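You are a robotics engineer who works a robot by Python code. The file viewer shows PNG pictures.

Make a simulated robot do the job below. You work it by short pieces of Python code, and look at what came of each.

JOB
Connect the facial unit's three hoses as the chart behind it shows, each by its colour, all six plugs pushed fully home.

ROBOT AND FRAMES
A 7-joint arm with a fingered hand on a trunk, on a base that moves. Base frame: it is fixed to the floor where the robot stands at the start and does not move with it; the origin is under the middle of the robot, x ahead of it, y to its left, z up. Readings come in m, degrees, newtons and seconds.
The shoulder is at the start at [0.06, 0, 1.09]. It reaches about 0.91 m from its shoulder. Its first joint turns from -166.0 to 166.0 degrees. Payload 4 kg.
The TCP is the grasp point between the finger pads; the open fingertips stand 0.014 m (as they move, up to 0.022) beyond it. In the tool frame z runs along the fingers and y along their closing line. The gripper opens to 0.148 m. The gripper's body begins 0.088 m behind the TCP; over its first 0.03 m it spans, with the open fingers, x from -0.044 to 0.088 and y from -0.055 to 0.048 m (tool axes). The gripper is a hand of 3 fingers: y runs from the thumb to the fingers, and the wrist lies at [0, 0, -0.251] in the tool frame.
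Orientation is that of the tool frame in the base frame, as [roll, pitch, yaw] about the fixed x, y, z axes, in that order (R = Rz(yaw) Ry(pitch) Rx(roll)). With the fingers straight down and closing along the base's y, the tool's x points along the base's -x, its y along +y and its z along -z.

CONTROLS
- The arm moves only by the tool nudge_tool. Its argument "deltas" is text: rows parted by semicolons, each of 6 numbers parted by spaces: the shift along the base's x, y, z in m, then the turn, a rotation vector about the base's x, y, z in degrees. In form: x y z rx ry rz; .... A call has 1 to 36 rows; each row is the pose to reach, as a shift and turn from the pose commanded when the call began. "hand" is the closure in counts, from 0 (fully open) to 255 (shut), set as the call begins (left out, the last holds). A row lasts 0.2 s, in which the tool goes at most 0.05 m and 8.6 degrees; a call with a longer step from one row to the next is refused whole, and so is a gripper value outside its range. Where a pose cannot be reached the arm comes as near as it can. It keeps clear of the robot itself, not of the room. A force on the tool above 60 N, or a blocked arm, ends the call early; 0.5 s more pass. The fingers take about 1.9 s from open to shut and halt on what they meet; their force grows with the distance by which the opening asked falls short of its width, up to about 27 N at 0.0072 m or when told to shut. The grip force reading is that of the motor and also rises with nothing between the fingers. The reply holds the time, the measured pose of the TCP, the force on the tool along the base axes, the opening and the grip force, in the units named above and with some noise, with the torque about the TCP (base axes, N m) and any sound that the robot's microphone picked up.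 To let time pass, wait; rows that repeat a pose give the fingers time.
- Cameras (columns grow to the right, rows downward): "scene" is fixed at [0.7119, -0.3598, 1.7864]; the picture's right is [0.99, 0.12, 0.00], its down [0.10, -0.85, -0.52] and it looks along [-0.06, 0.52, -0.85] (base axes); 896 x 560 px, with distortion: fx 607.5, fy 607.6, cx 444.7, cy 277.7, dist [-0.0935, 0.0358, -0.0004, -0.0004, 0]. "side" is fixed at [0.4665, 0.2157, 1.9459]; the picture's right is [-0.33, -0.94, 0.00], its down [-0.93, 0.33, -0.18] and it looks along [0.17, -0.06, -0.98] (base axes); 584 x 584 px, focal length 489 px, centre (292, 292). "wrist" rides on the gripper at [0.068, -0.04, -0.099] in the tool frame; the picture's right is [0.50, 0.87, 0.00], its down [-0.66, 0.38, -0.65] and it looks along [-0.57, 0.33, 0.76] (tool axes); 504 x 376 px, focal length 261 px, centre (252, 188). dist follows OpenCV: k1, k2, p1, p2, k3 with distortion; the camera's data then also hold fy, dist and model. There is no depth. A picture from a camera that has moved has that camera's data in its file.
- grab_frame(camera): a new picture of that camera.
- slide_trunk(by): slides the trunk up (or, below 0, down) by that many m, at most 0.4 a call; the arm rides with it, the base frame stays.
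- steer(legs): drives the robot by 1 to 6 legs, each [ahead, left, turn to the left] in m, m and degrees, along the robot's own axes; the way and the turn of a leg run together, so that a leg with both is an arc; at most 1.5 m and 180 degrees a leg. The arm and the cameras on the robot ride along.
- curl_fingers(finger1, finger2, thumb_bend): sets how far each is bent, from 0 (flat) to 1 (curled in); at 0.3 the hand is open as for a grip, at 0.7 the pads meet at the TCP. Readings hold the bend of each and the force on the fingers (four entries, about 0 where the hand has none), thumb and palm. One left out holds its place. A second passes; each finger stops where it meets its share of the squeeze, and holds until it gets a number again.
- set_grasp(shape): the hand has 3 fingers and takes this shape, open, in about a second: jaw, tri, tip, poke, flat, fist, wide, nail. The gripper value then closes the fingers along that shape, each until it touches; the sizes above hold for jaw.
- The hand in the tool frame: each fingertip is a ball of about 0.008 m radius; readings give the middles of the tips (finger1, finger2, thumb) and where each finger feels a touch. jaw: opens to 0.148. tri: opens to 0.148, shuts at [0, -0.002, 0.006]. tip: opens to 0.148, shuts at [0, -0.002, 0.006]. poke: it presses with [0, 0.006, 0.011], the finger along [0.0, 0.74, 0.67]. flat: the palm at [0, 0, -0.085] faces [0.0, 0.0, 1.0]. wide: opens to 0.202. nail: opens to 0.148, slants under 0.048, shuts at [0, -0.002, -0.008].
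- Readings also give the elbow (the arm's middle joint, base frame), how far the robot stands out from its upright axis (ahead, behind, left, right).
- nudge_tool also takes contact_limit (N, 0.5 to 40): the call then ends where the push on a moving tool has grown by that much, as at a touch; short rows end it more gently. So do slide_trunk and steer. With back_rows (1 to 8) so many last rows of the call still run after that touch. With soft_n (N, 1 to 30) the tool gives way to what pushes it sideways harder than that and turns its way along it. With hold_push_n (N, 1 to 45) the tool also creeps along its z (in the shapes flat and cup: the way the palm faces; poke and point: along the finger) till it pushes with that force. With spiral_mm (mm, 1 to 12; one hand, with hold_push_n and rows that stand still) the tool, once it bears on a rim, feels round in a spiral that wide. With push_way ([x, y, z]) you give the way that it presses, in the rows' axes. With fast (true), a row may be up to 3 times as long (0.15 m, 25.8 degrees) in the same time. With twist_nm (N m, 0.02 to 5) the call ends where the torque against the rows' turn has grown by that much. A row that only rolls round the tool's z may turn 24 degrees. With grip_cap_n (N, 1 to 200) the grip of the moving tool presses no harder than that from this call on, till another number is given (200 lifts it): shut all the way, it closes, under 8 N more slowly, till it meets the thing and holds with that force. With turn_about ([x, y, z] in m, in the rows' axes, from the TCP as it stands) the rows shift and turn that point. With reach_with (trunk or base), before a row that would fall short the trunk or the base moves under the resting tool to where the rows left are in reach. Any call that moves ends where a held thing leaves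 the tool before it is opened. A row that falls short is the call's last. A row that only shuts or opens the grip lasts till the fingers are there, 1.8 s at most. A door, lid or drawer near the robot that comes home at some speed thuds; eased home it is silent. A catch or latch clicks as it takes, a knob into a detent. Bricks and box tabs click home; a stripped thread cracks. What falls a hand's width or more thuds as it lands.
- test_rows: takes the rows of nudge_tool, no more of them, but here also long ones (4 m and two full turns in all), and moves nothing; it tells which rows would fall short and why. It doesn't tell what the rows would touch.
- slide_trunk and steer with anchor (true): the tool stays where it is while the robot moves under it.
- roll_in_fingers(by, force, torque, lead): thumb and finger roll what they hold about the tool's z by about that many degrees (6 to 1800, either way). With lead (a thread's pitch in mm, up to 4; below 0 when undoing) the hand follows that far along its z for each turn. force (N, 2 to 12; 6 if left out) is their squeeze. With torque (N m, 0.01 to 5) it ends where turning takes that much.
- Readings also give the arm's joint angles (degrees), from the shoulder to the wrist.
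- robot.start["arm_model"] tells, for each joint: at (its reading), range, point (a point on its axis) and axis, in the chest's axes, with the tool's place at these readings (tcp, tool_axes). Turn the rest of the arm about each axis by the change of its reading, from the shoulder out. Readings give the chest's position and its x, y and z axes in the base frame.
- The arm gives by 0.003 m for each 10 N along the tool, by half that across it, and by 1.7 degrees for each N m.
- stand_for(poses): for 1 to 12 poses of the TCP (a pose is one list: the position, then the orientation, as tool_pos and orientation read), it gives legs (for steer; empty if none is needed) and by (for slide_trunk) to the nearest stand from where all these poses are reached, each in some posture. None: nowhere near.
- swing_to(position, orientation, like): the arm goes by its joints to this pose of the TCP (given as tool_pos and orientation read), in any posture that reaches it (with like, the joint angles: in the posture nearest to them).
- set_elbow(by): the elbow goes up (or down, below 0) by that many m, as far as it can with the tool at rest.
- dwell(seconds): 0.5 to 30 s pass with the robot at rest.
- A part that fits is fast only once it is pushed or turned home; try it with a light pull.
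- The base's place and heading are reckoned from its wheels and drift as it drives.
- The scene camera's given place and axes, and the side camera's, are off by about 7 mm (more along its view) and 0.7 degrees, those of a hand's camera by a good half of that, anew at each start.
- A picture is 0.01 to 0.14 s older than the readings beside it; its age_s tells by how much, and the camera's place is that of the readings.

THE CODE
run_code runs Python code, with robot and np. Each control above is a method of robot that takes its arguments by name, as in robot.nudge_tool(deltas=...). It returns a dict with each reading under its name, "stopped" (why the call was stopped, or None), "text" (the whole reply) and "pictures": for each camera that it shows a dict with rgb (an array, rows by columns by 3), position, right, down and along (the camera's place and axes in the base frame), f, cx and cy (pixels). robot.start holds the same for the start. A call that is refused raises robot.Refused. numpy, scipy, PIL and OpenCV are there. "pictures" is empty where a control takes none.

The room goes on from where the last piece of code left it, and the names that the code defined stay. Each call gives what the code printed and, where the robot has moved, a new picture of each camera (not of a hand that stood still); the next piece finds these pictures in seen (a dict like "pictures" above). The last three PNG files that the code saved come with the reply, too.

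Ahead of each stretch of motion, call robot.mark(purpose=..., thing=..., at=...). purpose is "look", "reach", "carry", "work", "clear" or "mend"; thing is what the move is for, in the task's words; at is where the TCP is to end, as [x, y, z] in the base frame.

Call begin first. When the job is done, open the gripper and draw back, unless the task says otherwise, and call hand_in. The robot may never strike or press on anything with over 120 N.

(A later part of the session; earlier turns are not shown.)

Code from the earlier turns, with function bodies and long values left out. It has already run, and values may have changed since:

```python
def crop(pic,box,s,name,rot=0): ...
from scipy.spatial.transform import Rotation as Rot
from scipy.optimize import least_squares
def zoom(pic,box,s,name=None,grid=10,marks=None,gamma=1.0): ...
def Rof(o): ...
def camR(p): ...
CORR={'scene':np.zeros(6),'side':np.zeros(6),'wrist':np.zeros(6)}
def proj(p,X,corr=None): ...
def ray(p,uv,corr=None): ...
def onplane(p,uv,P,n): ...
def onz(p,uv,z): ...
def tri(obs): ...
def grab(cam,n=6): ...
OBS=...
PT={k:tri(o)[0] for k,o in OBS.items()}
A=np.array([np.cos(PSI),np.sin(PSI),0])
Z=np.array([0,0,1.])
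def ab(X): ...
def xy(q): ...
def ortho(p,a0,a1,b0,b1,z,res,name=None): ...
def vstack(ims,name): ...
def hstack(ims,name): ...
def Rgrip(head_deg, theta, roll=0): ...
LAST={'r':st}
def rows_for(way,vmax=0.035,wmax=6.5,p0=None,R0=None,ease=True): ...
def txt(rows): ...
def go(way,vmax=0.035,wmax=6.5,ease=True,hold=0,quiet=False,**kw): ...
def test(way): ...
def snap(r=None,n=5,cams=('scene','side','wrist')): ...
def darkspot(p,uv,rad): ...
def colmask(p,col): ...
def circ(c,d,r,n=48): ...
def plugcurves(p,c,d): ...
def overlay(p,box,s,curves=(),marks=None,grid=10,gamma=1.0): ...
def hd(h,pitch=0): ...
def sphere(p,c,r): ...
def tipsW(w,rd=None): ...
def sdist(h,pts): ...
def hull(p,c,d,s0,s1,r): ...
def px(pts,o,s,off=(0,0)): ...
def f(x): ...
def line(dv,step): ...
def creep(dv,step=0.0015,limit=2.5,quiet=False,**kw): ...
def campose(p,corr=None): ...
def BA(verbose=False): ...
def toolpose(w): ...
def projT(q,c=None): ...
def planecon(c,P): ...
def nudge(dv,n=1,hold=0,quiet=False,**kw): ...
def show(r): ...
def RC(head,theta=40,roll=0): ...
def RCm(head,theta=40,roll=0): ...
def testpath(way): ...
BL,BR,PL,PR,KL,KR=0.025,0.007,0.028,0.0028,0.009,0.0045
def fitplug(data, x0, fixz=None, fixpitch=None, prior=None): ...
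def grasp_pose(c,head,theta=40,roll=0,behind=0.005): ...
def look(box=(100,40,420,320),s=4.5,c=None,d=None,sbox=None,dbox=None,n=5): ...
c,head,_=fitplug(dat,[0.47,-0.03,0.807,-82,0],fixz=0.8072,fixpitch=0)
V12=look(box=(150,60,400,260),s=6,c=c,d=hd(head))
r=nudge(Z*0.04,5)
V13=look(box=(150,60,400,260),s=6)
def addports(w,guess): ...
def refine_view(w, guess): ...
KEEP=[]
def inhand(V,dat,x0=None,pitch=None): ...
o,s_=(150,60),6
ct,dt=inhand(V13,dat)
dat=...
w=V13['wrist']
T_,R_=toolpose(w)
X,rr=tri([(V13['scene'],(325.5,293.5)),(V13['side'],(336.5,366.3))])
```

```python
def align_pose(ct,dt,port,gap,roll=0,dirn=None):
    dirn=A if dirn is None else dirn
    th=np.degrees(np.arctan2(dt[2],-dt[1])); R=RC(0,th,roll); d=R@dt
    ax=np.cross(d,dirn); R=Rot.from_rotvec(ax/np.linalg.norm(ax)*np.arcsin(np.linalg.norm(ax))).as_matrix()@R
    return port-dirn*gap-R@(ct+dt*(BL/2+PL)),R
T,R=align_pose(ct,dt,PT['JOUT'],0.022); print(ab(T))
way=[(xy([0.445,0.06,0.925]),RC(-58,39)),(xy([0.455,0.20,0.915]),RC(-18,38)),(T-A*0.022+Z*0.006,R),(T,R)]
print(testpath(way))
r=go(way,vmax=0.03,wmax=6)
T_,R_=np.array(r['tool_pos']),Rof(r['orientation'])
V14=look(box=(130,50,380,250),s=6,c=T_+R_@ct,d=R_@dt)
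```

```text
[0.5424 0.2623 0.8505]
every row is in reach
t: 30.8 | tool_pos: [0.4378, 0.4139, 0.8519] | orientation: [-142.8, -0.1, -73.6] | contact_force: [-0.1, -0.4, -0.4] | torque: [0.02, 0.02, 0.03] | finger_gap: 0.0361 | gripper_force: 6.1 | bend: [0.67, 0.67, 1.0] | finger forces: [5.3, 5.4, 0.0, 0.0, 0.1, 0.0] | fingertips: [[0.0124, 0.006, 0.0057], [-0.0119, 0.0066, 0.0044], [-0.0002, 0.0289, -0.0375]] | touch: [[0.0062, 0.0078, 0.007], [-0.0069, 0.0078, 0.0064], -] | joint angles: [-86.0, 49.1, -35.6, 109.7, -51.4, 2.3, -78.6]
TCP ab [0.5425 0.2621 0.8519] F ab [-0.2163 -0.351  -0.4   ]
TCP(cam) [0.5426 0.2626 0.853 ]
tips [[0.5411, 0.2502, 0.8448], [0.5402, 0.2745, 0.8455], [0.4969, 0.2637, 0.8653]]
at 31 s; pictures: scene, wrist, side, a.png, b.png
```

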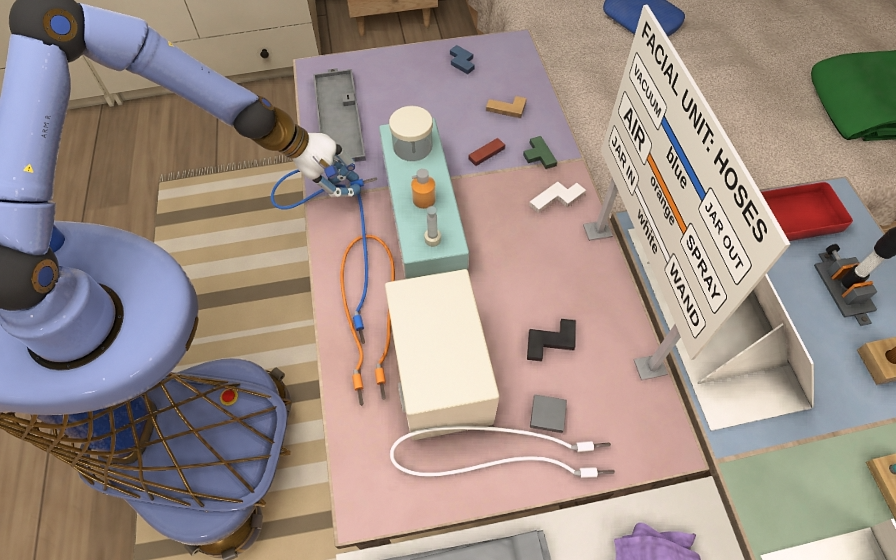

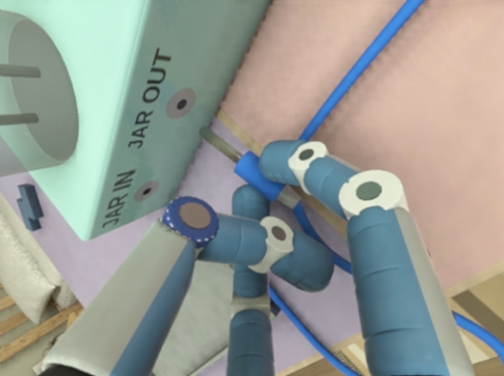

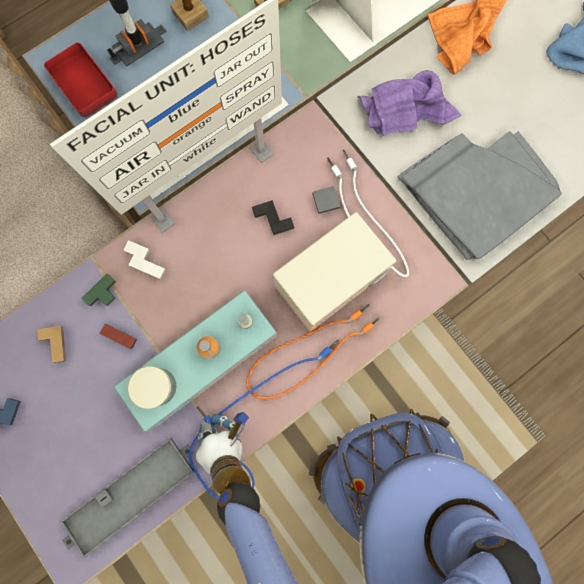

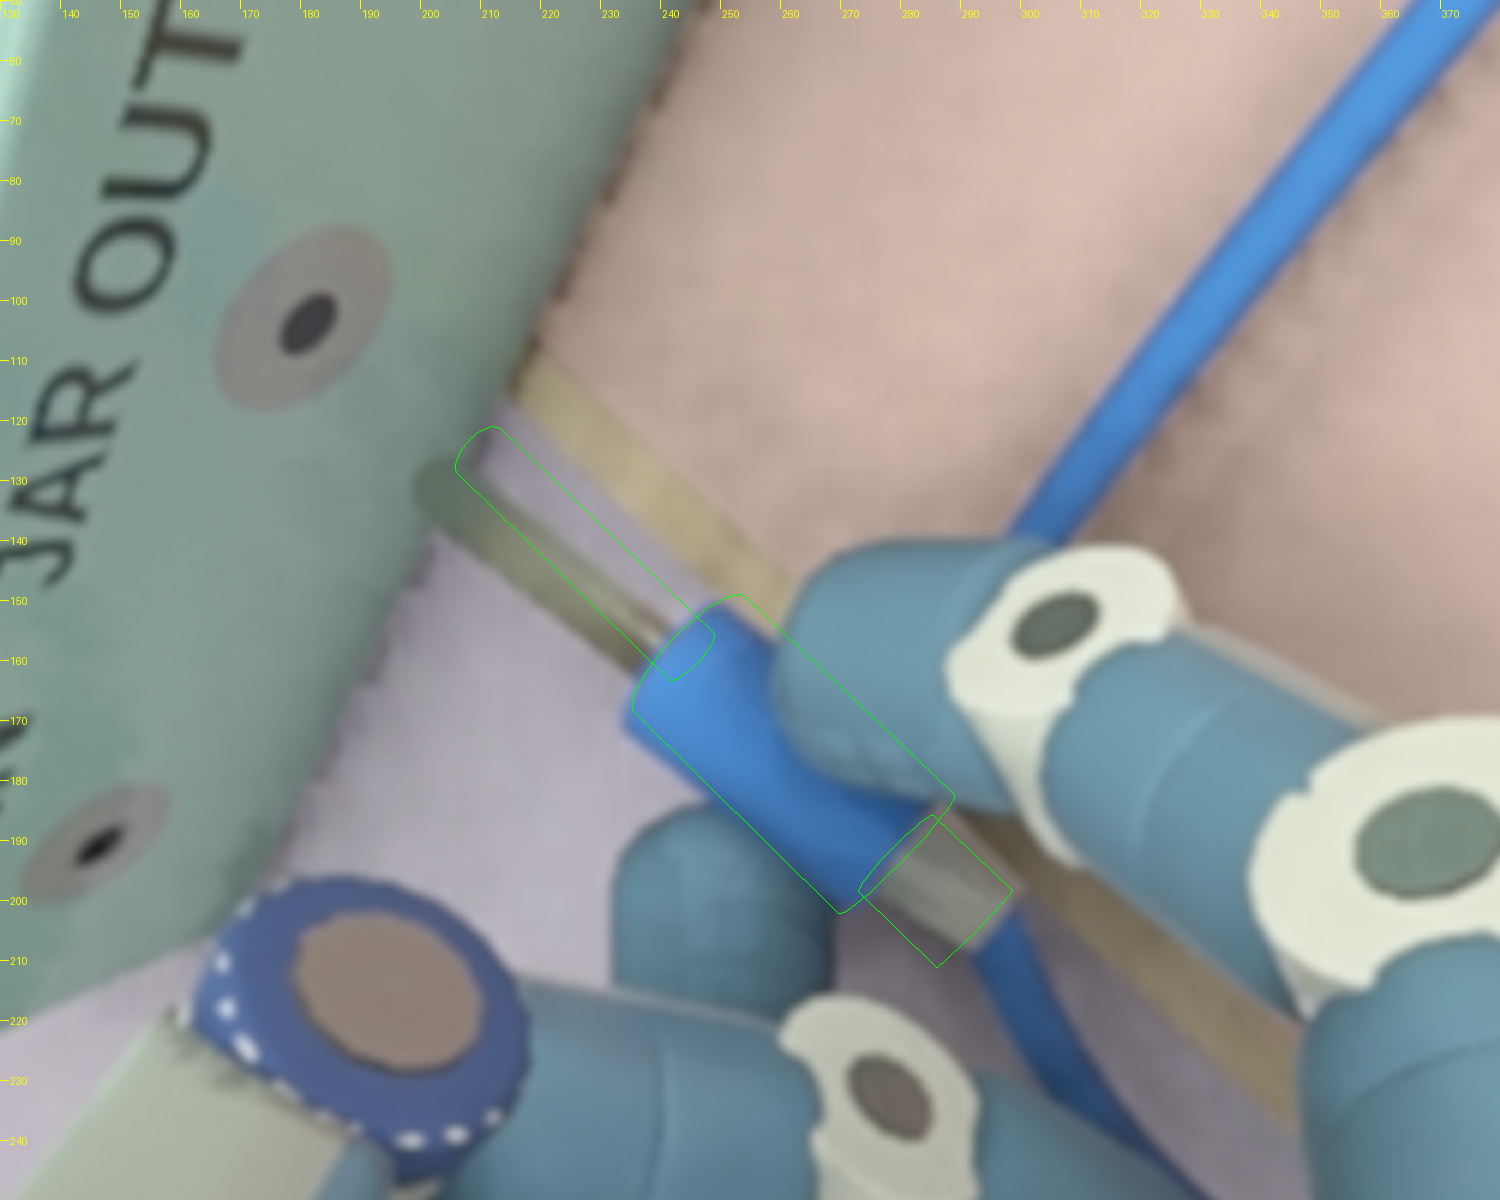

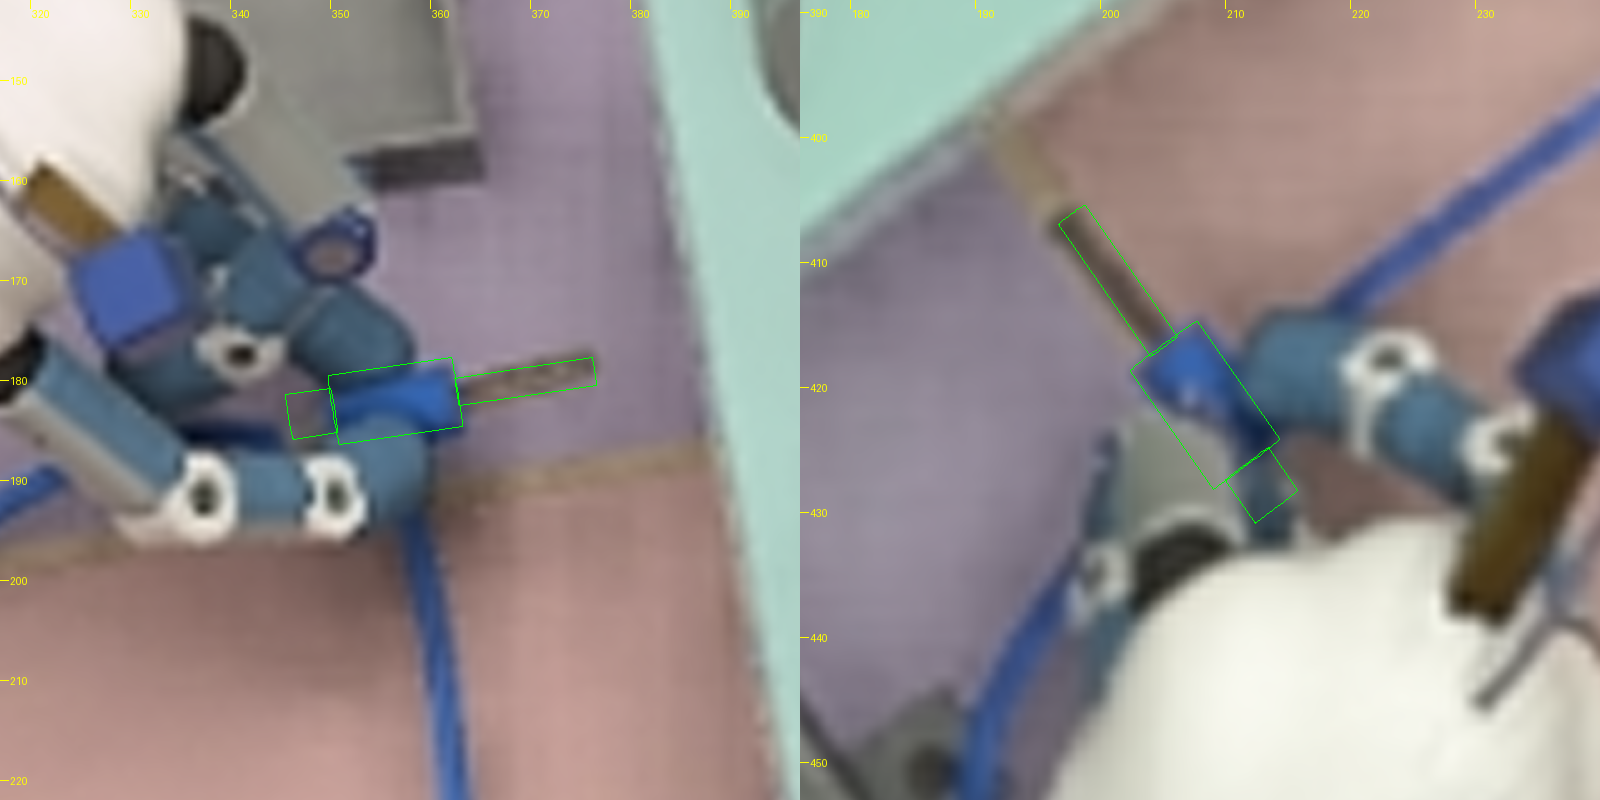

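```python
w=V14['wrist']; addports(w,[('JOUT',8),('JIN',6)]); BA()
o,s_=(130,50),6
dat=[(w,'b',px([(622,722),(720,808),(835,905),(640,665),(680,620),(715,600),(775,640),(850,908),(935,805)],o,s_)),(w,'p',px([(420,518),(530,600),(630,675),(470,470),(570,555),(650,620),(418,472)],o,s_)),(V14['scene'],'t',[(376.7,178.5)]),(V14['side'],'t',[(197,406.6)])]
ct,dt=inhand(V14,dat)
r=robot.curl_fingers(finger1=0.695,finger2=0.695); LAST['r']=r; show(r)
w=grab('wrist',1); T_,R_=toolpose(w)
V15=look(box=(150,70,320,220),s=9,c=T_+R_@ct,d=R_@dt)
```

```text
JOUT [-4.1643  2.9455]
JIN [-3.5003  2.6922]
scene [ 3.5383 -2.043   1.5944] [-0.151  -0.3992 -0.0054] sd [3.4446 2.7988 3.4737]
side [ 0.4109  3.101  -2.1393] [0.023  0.1548 0.0929] sd [3.8899 3.3481 3.1979]
wrist [ 0.0727 -1.9879  0.017 ] [ 0.0664  0.1729 -0.0293] sd [0.341  0.5926 0.8327]
VAC [ 0.5667 -0.0756  0.8415] [0.7 0.6 0.7] [-0.   0.   0.1  0.   0.   0.  -0.  -0.1  0.   0.  -0.  -0. ]
AIR [ 0.567  -0.1504  0.8412] [0.8 0.8 0.8] [-0.1 -0.   0.  -0.1 -0.1 -0.1  0.1  0.2 -0.  -0.1  0.   0. ]
WAND [0.6053 0.069  0.8414] [0.8 0.6 0.9] [-0.   0.1  0.  -0. ]
SPRAY [0.6054 0.1642 0.8411] [0.7 0.8 0.9] [ 0.  -0.  -0.   0.1]
JOUT [0.6056 0.2642 0.8415] [0.8 0.8 0.9] [-0.  0.  0.  0.]
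JIN [0.6057 0.3395 0.8415] [0.9 1.2 0.9] [ 0.1 -0.   0.  -0.1]
plug [0.5428 0.262  0.8423 3.5322 5.4098] sd [0.0002 0.0003 0.0005 0.5536 0.8475] res [-0.9 -0.3  0.6  0.6  0.3  0.3  0.9  0.3  0.4  0.5  0.  -0.4  0.5 -0.6 -1.   0.3 -0.6 -0.6  0.3  0.  -0.6  0.  -0.8]
in tool: c [0.     0.0057 0.008 ] d [-0.0803 -0.8472  0.5251] theta 31.791240932378408 yaw -4.605997036050747 pinch behind centre 0.0024474401167316486
t: 32.0 | tool_pos: [0.4376, 0.4139, 0.8519] | orientation: [-142.8, 0.0, -73.7] | contact_force: [0.5, 0.8, -0.3] | mean force: [0.15, 0.0, -0.11] | torque: [0.02, -0.02, 0.02] | finger_gap: 0.0371 | gripper_force: 0.0 | bend: [0.69, 0.69, 1.0] | finger forces: [0.0, 0.0, 0.1, 0.1, 0.0, 0.0] | fingertips: [[0.0077, 0.0043, 0.0055], [-0.0079, 0.0038, 0.0068], [0.0002, 0.0273, -0.0386]] | joint angles: [-86.1, 49.2, -35.7, 109.8, -51.3, 2.2, -78.5]
TCP ab [0.5423 0.2622 0.8519] F ab [ 0.143  -0.0454 -0.11  ]
TCP(cam) [0.5425 0.2627 0.853 ]
tips [[0.5422, 0.255, 0.846], [0.5437, 0.2706, 0.8452], [0.4974, 0.2634, 0.8671]]
at 32 s; pictures: scene, wrist, side, a.png, b.png
```

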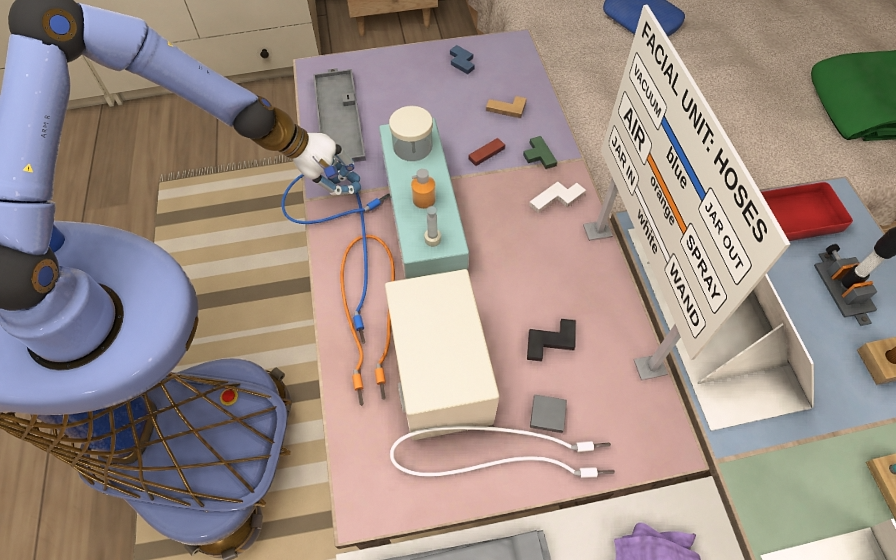

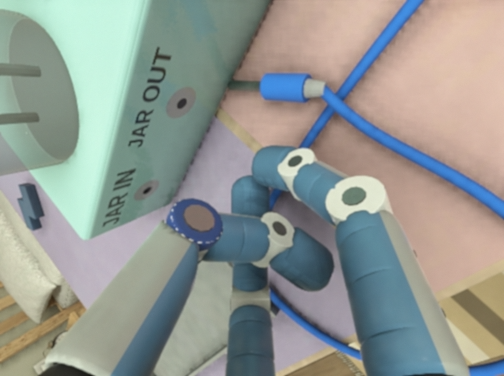

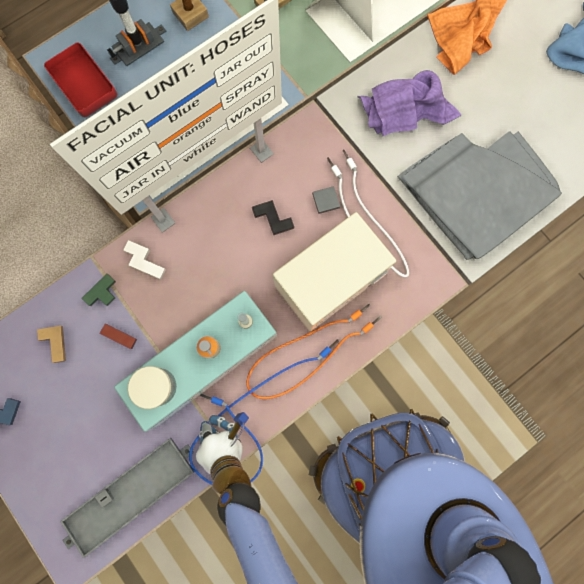

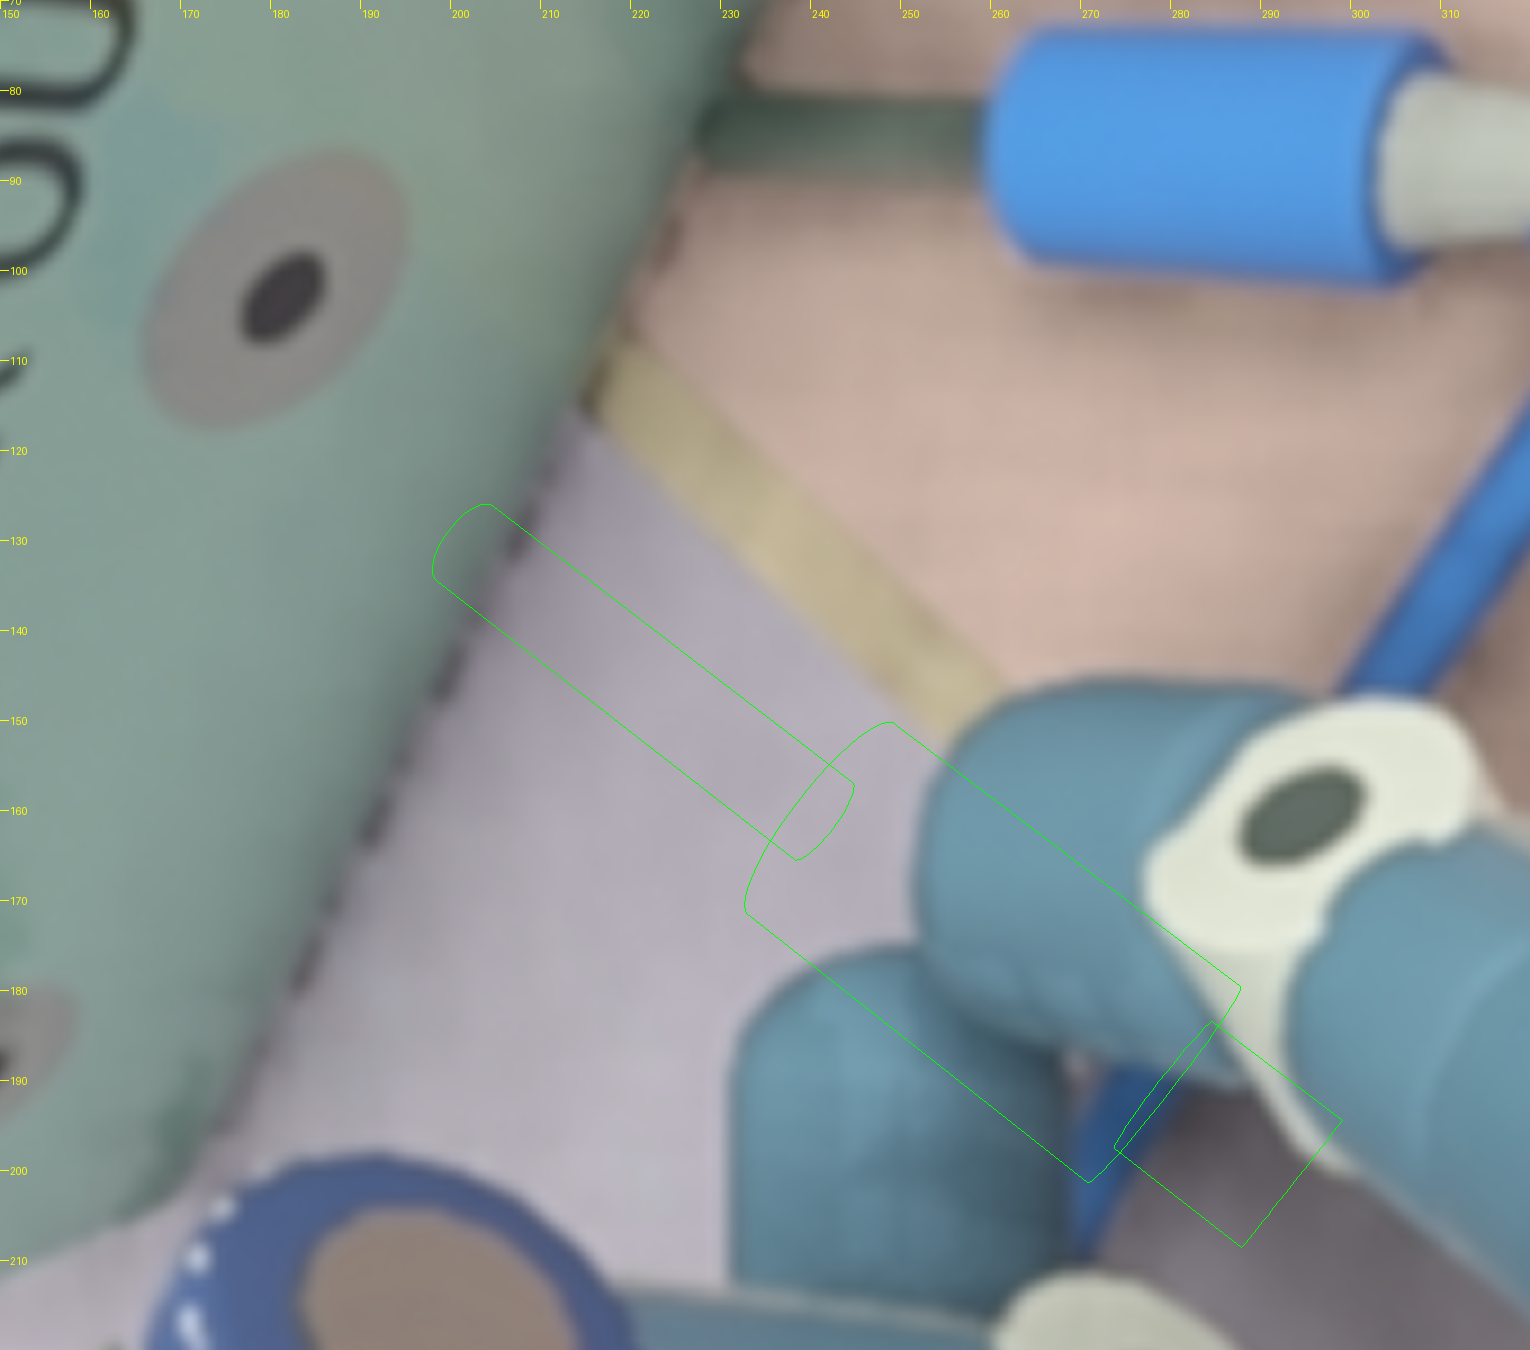

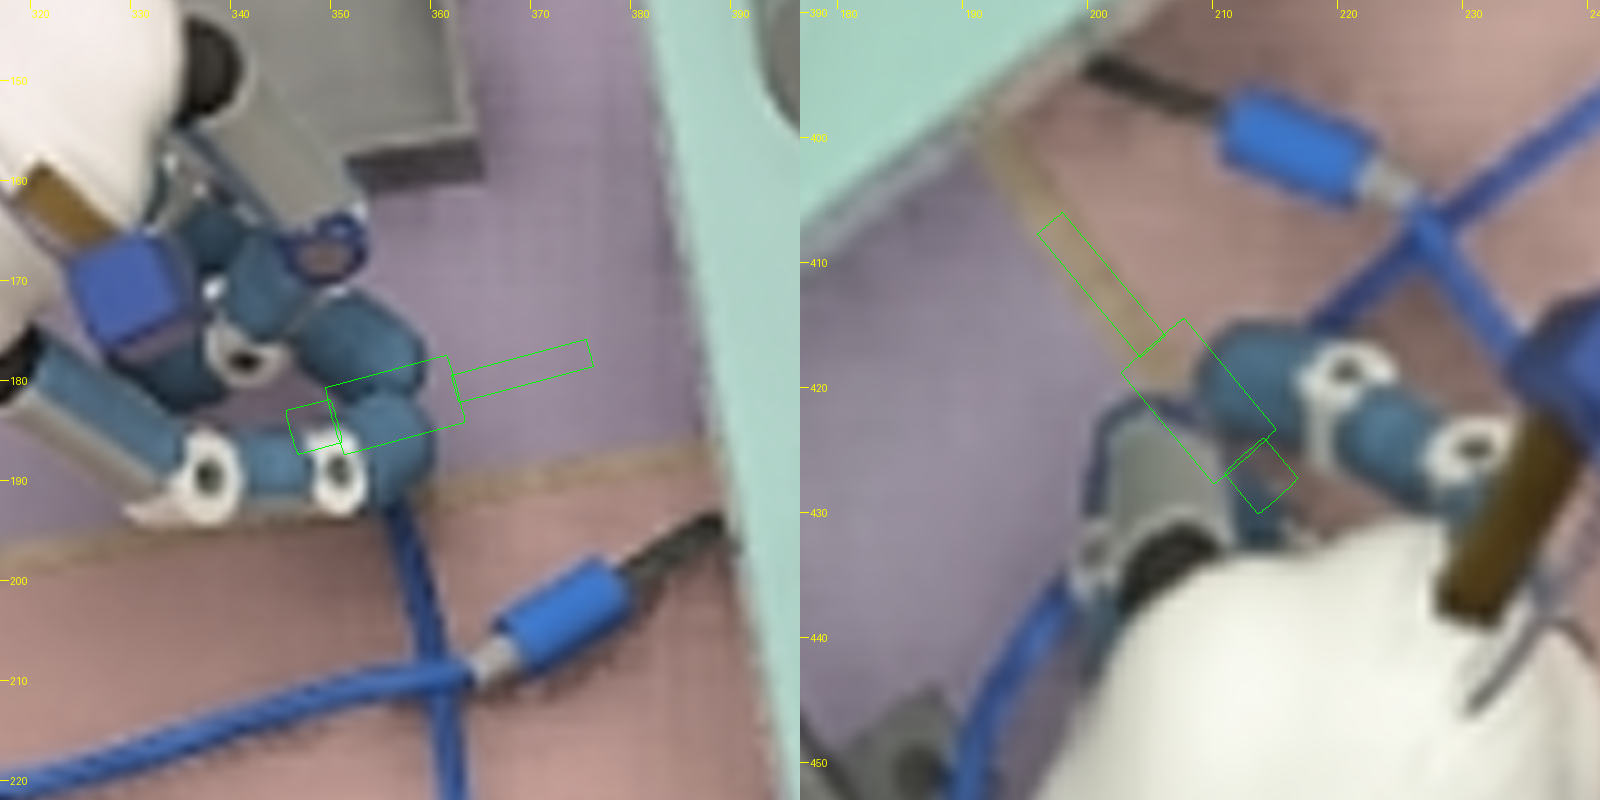

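```python
w=V15['wrist']; refine_view(w,[('JOUT',8),('JIN',6)])
zoom(w,(210,55,360,135),10,'a.png')
vstack([ortho(p,0.36,0.64,-0.22,0.42,0.804,0.0005) for p in (V15['scene'],V15['side'])],'b.png')
```

```text
view corr mm [-0.3322 -0.3911 -0.5854] [ 0.05 -0.03  0.07 -0.  ]
at 32 s; pictures: a.png, b.png
```

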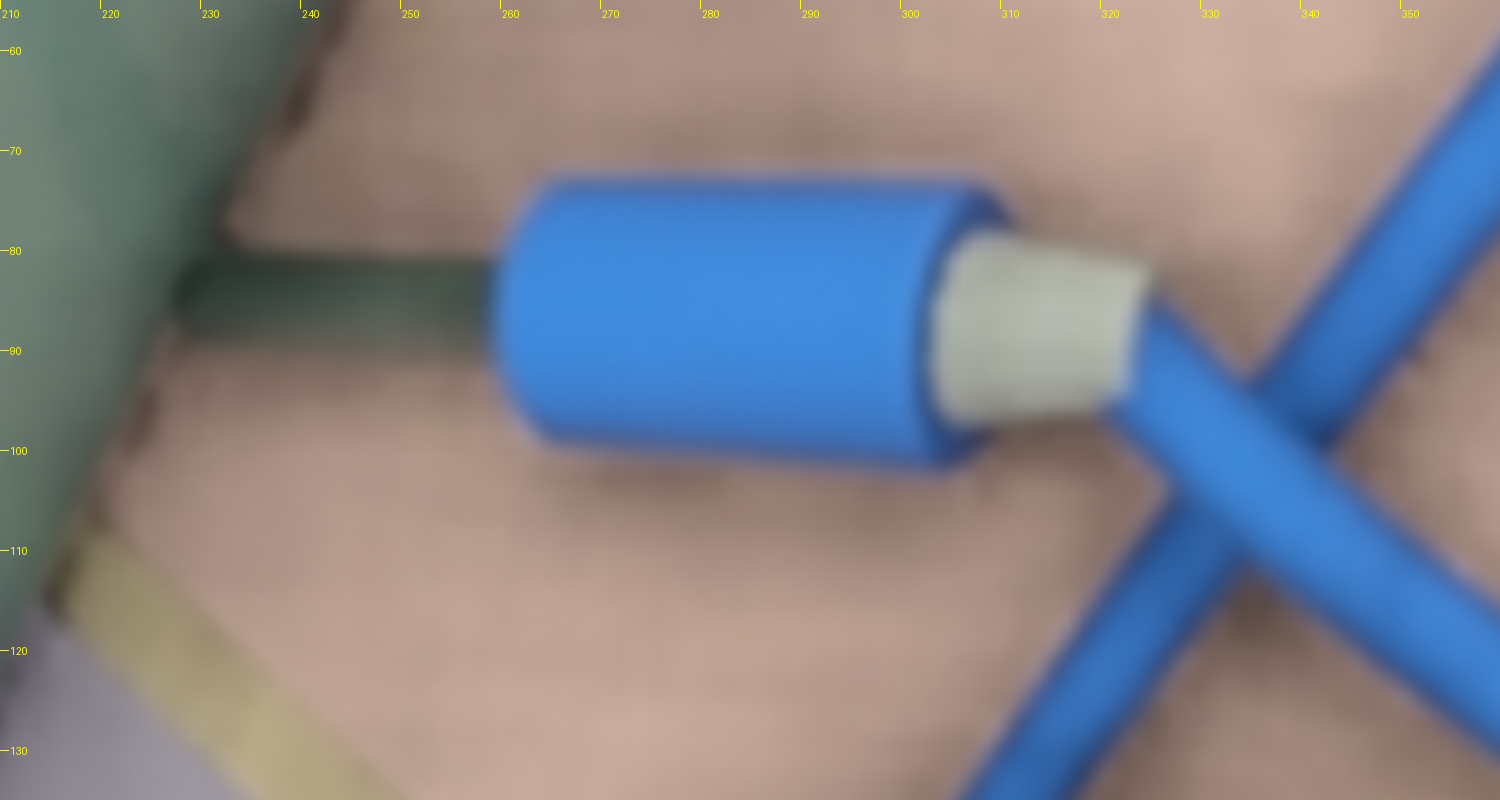

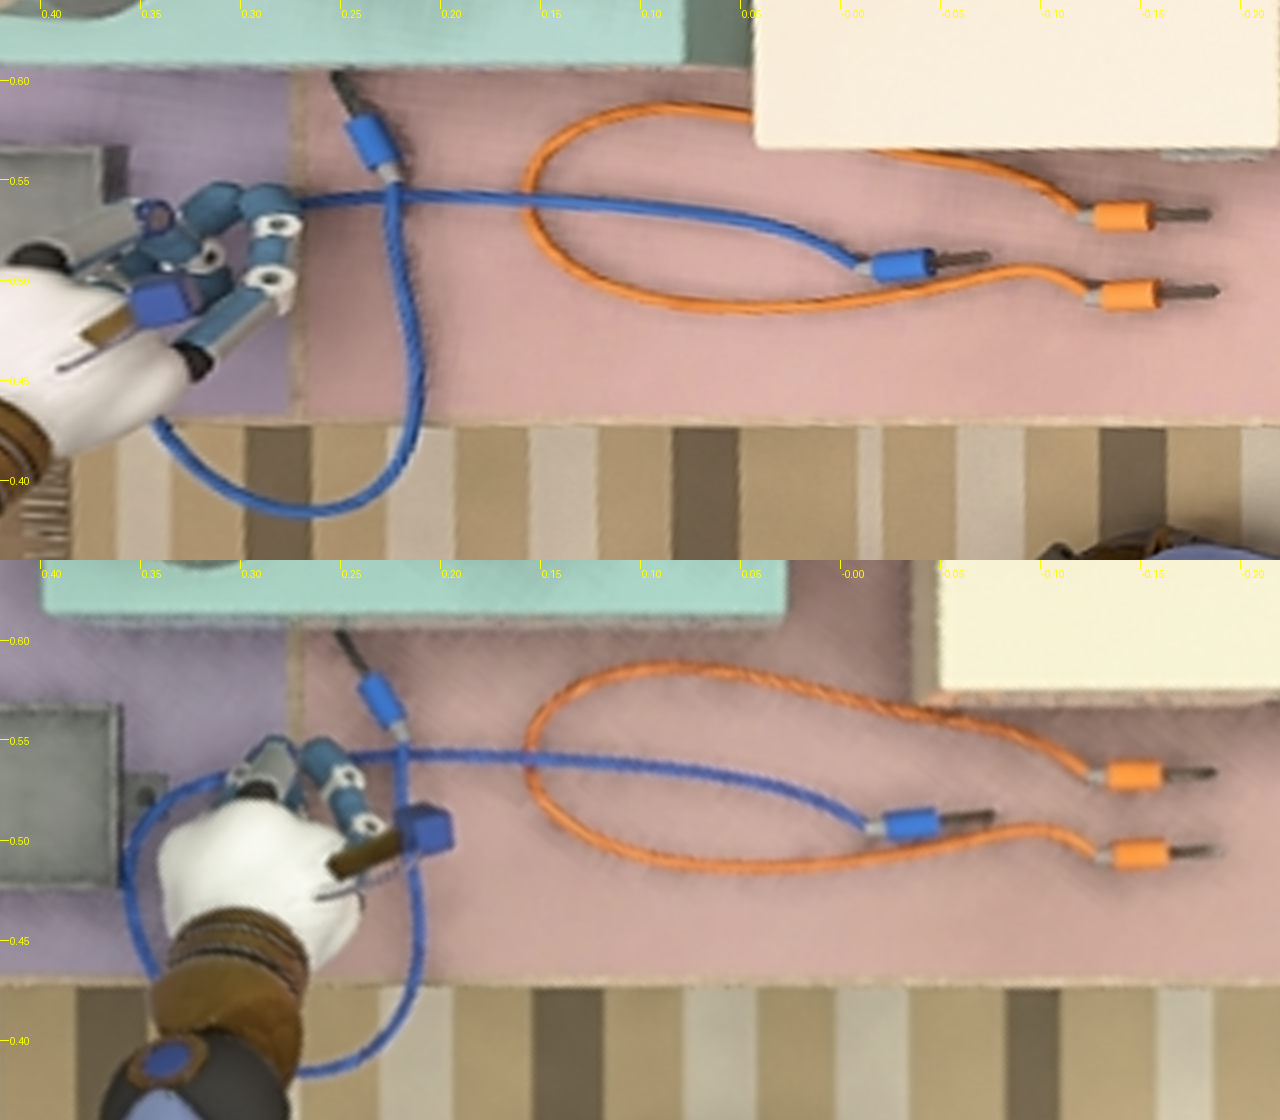

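```python
o,s_=(210,55),10
dat=[(w,'b',px([(560,177),(760,178),(975,183),(555,440),(750,455),(945,472),(492,310),(510,230),(510,395),(1015,222)],o,s_)),(w,'p',px([(250,252),(400,257),(480,259),(220,340),(400,350),(172,295)],o,s_)),(V15['scene'],'t',[(389.2,194)]),(V15['scene'],'c',[(373.3,204)]),(V15['side'],'t',[(199.6,394)]),(V15['side'],'c',[(216.8,400.8)])]
c,head,pitch=fitplug(dat,[0.568,0.23,0.808,28,-3])
print('tip',ab(c+hd(head,pitch)*(BL/2+PL)))
hstack([overlay(w,(210,55,360,135),6,plugcurves(w,c,hd(head,pitch))),overlay(V15['scene'],(355,185,400,220),12,plugcurves(V15['scene'],c,hd(head,pitch)))],'a.png')
```

```text
plug [ 0.569   0.228   0.8115 32.1842 -4.564 ] sd [0.0004 0.0002 0.0009 0.2839 0.953 ] res [ 0.4  0.4  0.2  0.3  0.4  0.6  0.5  0.4  0.   0.9 -0.3 -0.3 -0.3 -0.2 -0.2 -0.2 -0.7 -0.1 -0.1 -0.4  1.1  0.4  0.1  0.1]
tip [0.6031 0.2495 0.8082]
at 32 s; pictures: a.png
```

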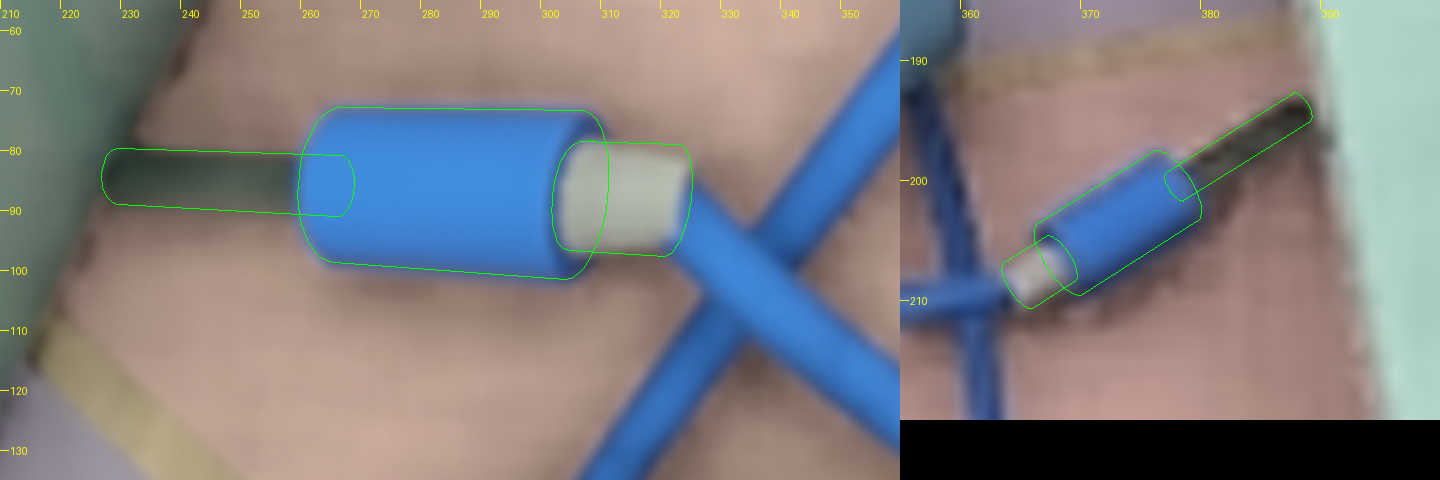

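```python
PIN=np.array([0,0.0075,0.0072])
def grasp_pose(c,head,theta=40,roll=0,behind=0.0065,z=0.8102):
    R=RC(head,theta,roll); d=hd(head)
    return np.array([c[0],c[1],z])-d*behind-R@PIN,R
T,R=grasp_pose(c,head,z=0.8105); print(ab(T))
robot.mark(purpose='mend',thing='blue hose plug',at=list(T))
r=robot.curl_fingers(finger1=0.615,finger2=0.615); LAST['r']=r
r=go([(T+Z*0.022-hd(head)*0.003,R),(T+Z*0.006,R),(T,R)],vmax=0.008,wmax=6,hold=2)
V16=look(box=(150,70,320,220),s=9,c=c,d=hd(head,pitch))
```

```text
[0.5644 0.2251 0.8208]
t: 35.9 | tool_pos: [0.4682, 0.3832, 0.8236] | orientation: [-140.2, 0.1, -39.9] | contact_force: [-3.0, -1.5, 6.3] | mean force: [-2.68, -1.75, 6.75] | torque: [0.05, 0.17, 0.07] | finger_gap: 0.037 | gripper_force: 0.0 | bend: [0.61, 0.62, 1.0] | finger forces: [0.1, 0.1, 0.0, 0.0, 0.0, 0.0] | fingertips: [[0.0209, 0.0126, 0.0061], [-0.0222, 0.0092, 0.0053], [0.0006, 0.0288, -0.0383]] | joint angles: [-83.9, 63.7, -53.9, 116.5, -47.6, -47.0, -107.8]
TCP ab [0.5622 0.2237 0.8236] F ab [-3.0837 -0.8577  6.75  ]
TCP(cam) [0.5623 0.2237 0.8232]
tips [[0.5686, 0.2031, 0.8103], [0.5472, 0.2405, 0.8133], [0.5233, 0.1981, 0.8341]]
at 36 s; pictures: scene, wrist, side, a.png, b.png
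```

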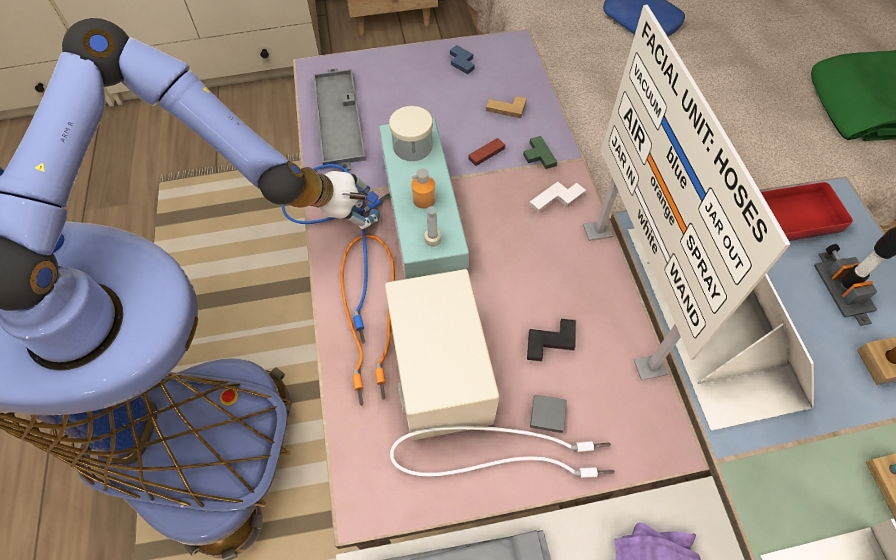

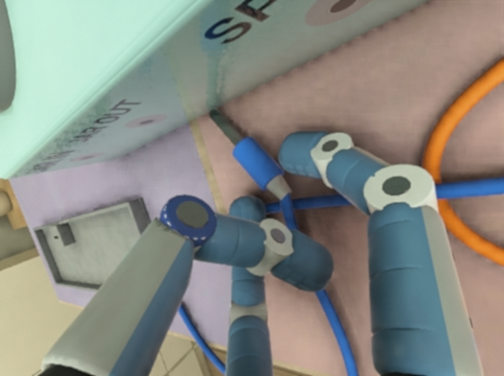

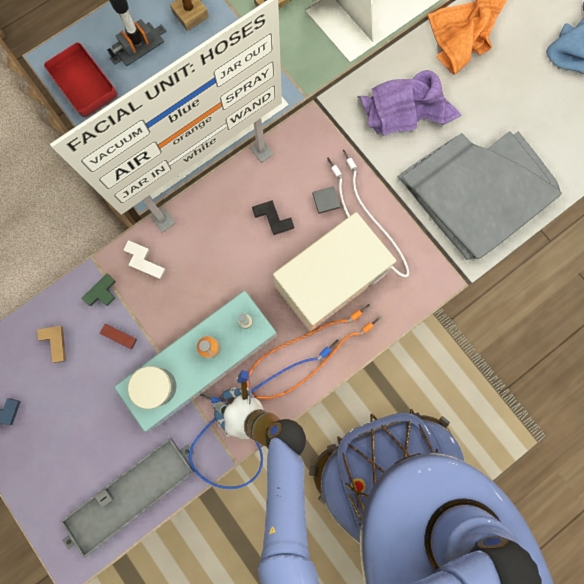

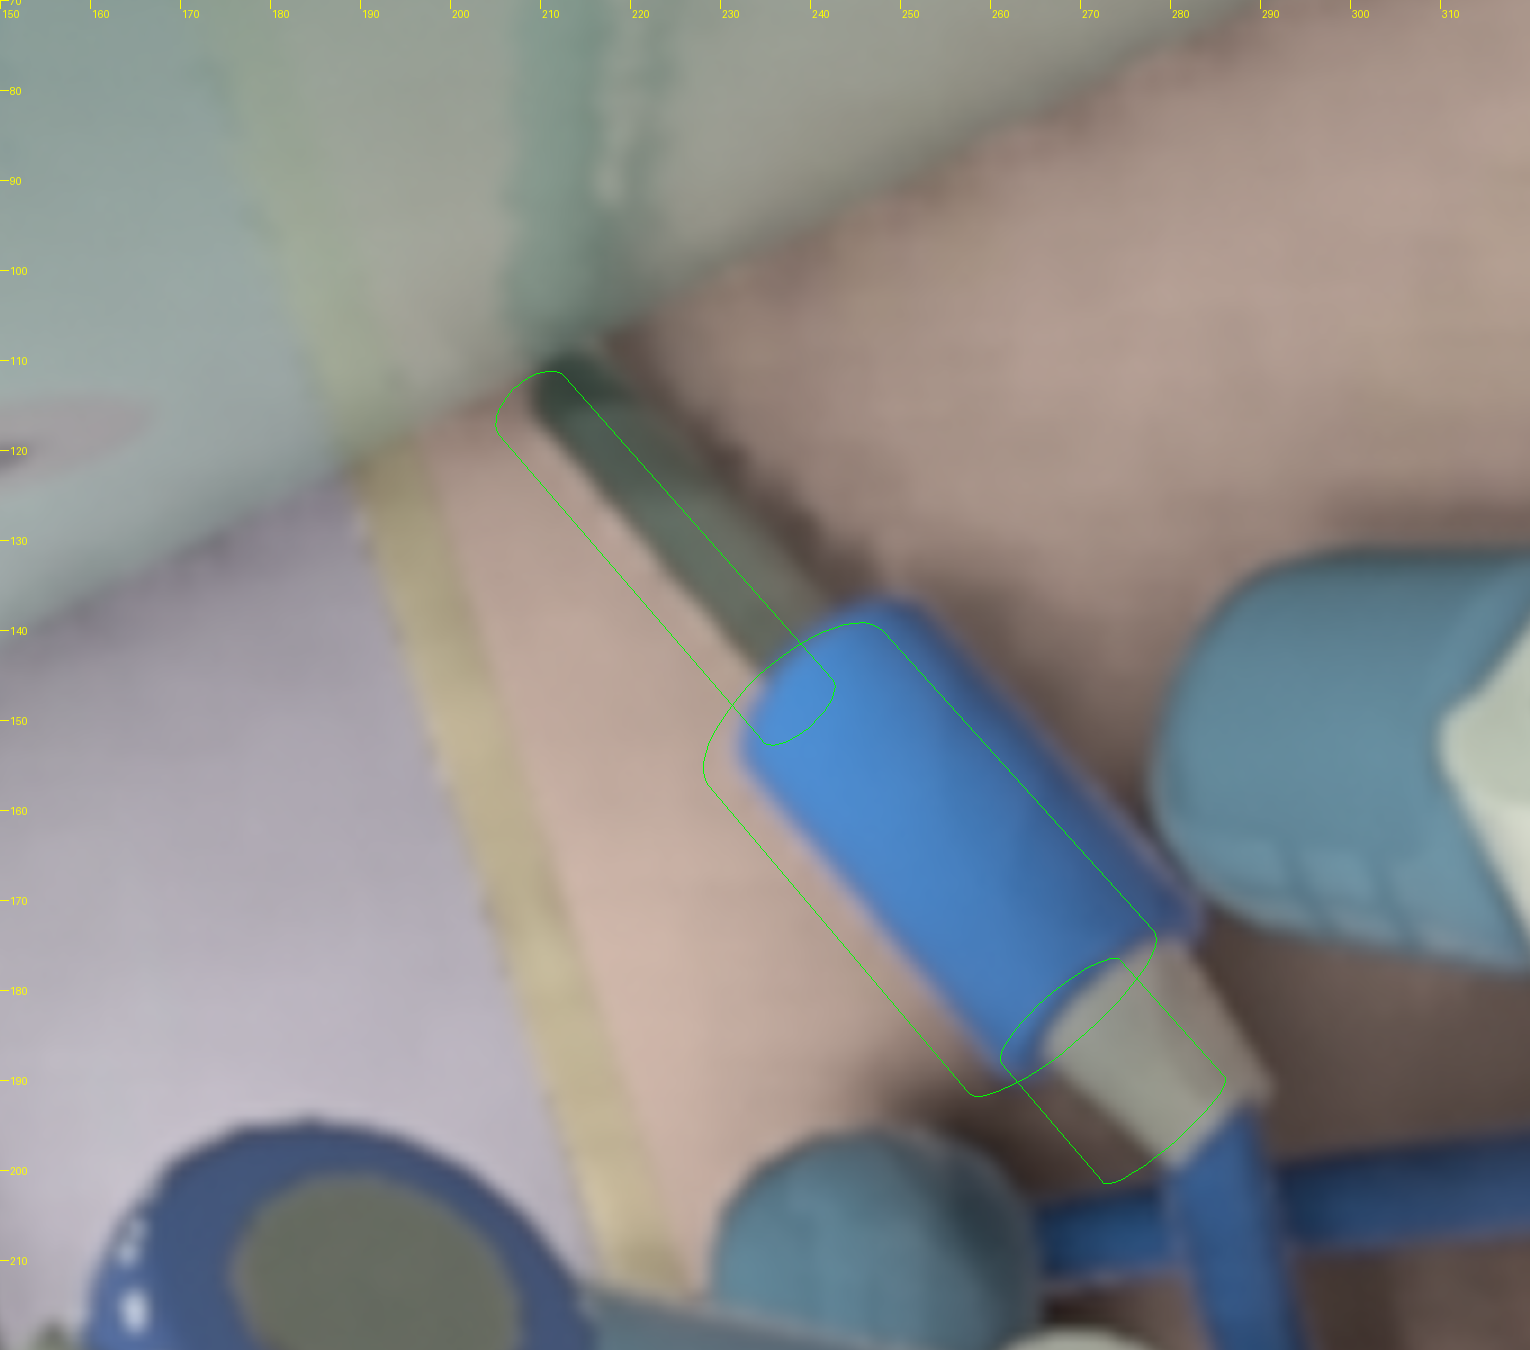

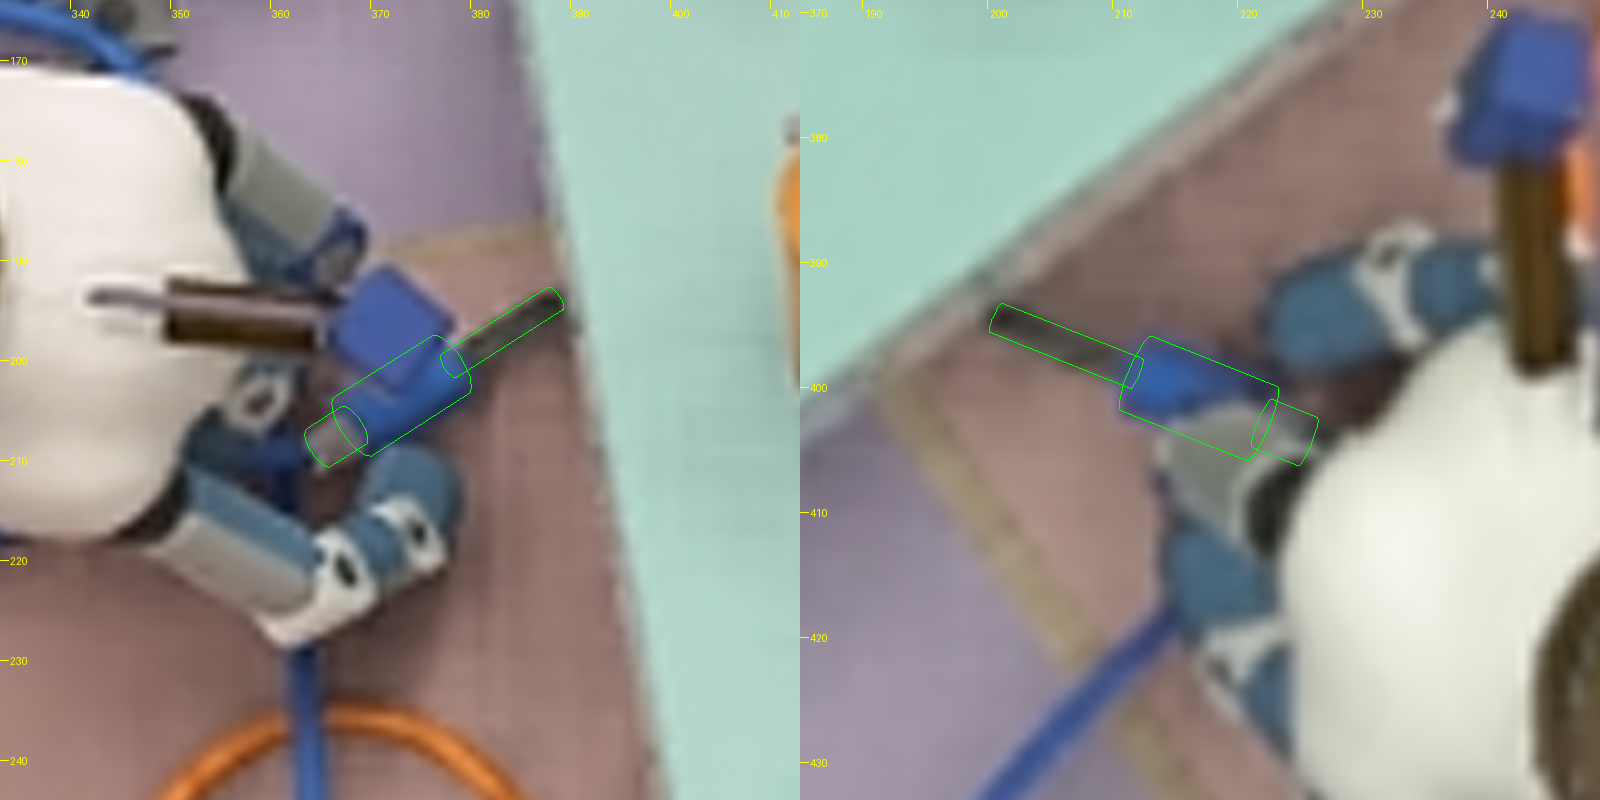

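```python
r=robot.curl_fingers(finger1=0.677,finger2=0.677); LAST['r']=r; show(r)
V17=look(box=(150,70,320,220),s=9)
```

```text
t: 37.1 | tool_pos: [0.4675, 0.3862, 0.8231] | orientation: [-140.1, 0.2, -39.8] | contact_force: [-1.1, 2.5, 5.0] | mean force: [-2.17, 0.43, 4.06] | torque: [0.05, 0.08, -0.01] | finger_gap: 0.037 | gripper_force: 4.7 | bend: [0.66, 0.66, 1.0] | finger forces: [4.7, 5.1, 0.0, 0.0, 0.1, 0.0] | fingertips: [[0.0129, 0.0062, 0.0077], [-0.012, 0.0066, 0.0072], [0.0006, 0.0288, -0.0383]] | touch: [[0.0072, 0.008, 0.0084], [-0.0066, 0.0074, 0.0084], -] | joint angles: [-84.0, 63.9, -53.9, 116.3, -47.2, -46.9, -107.8]
TCP ab [0.5624 0.2268 0.8231] F ab [-1.9384  1.066   4.06  ]
TCP(cam) [0.5626 0.2249 0.8235]
tips [[0.5697, 0.2141, 0.8136], [0.5558, 0.2348, 0.8138], [0.5235, 0.1993, 0.8343]]
at 37 s; pictures: scene, wrist, side, a.png, b.png
```

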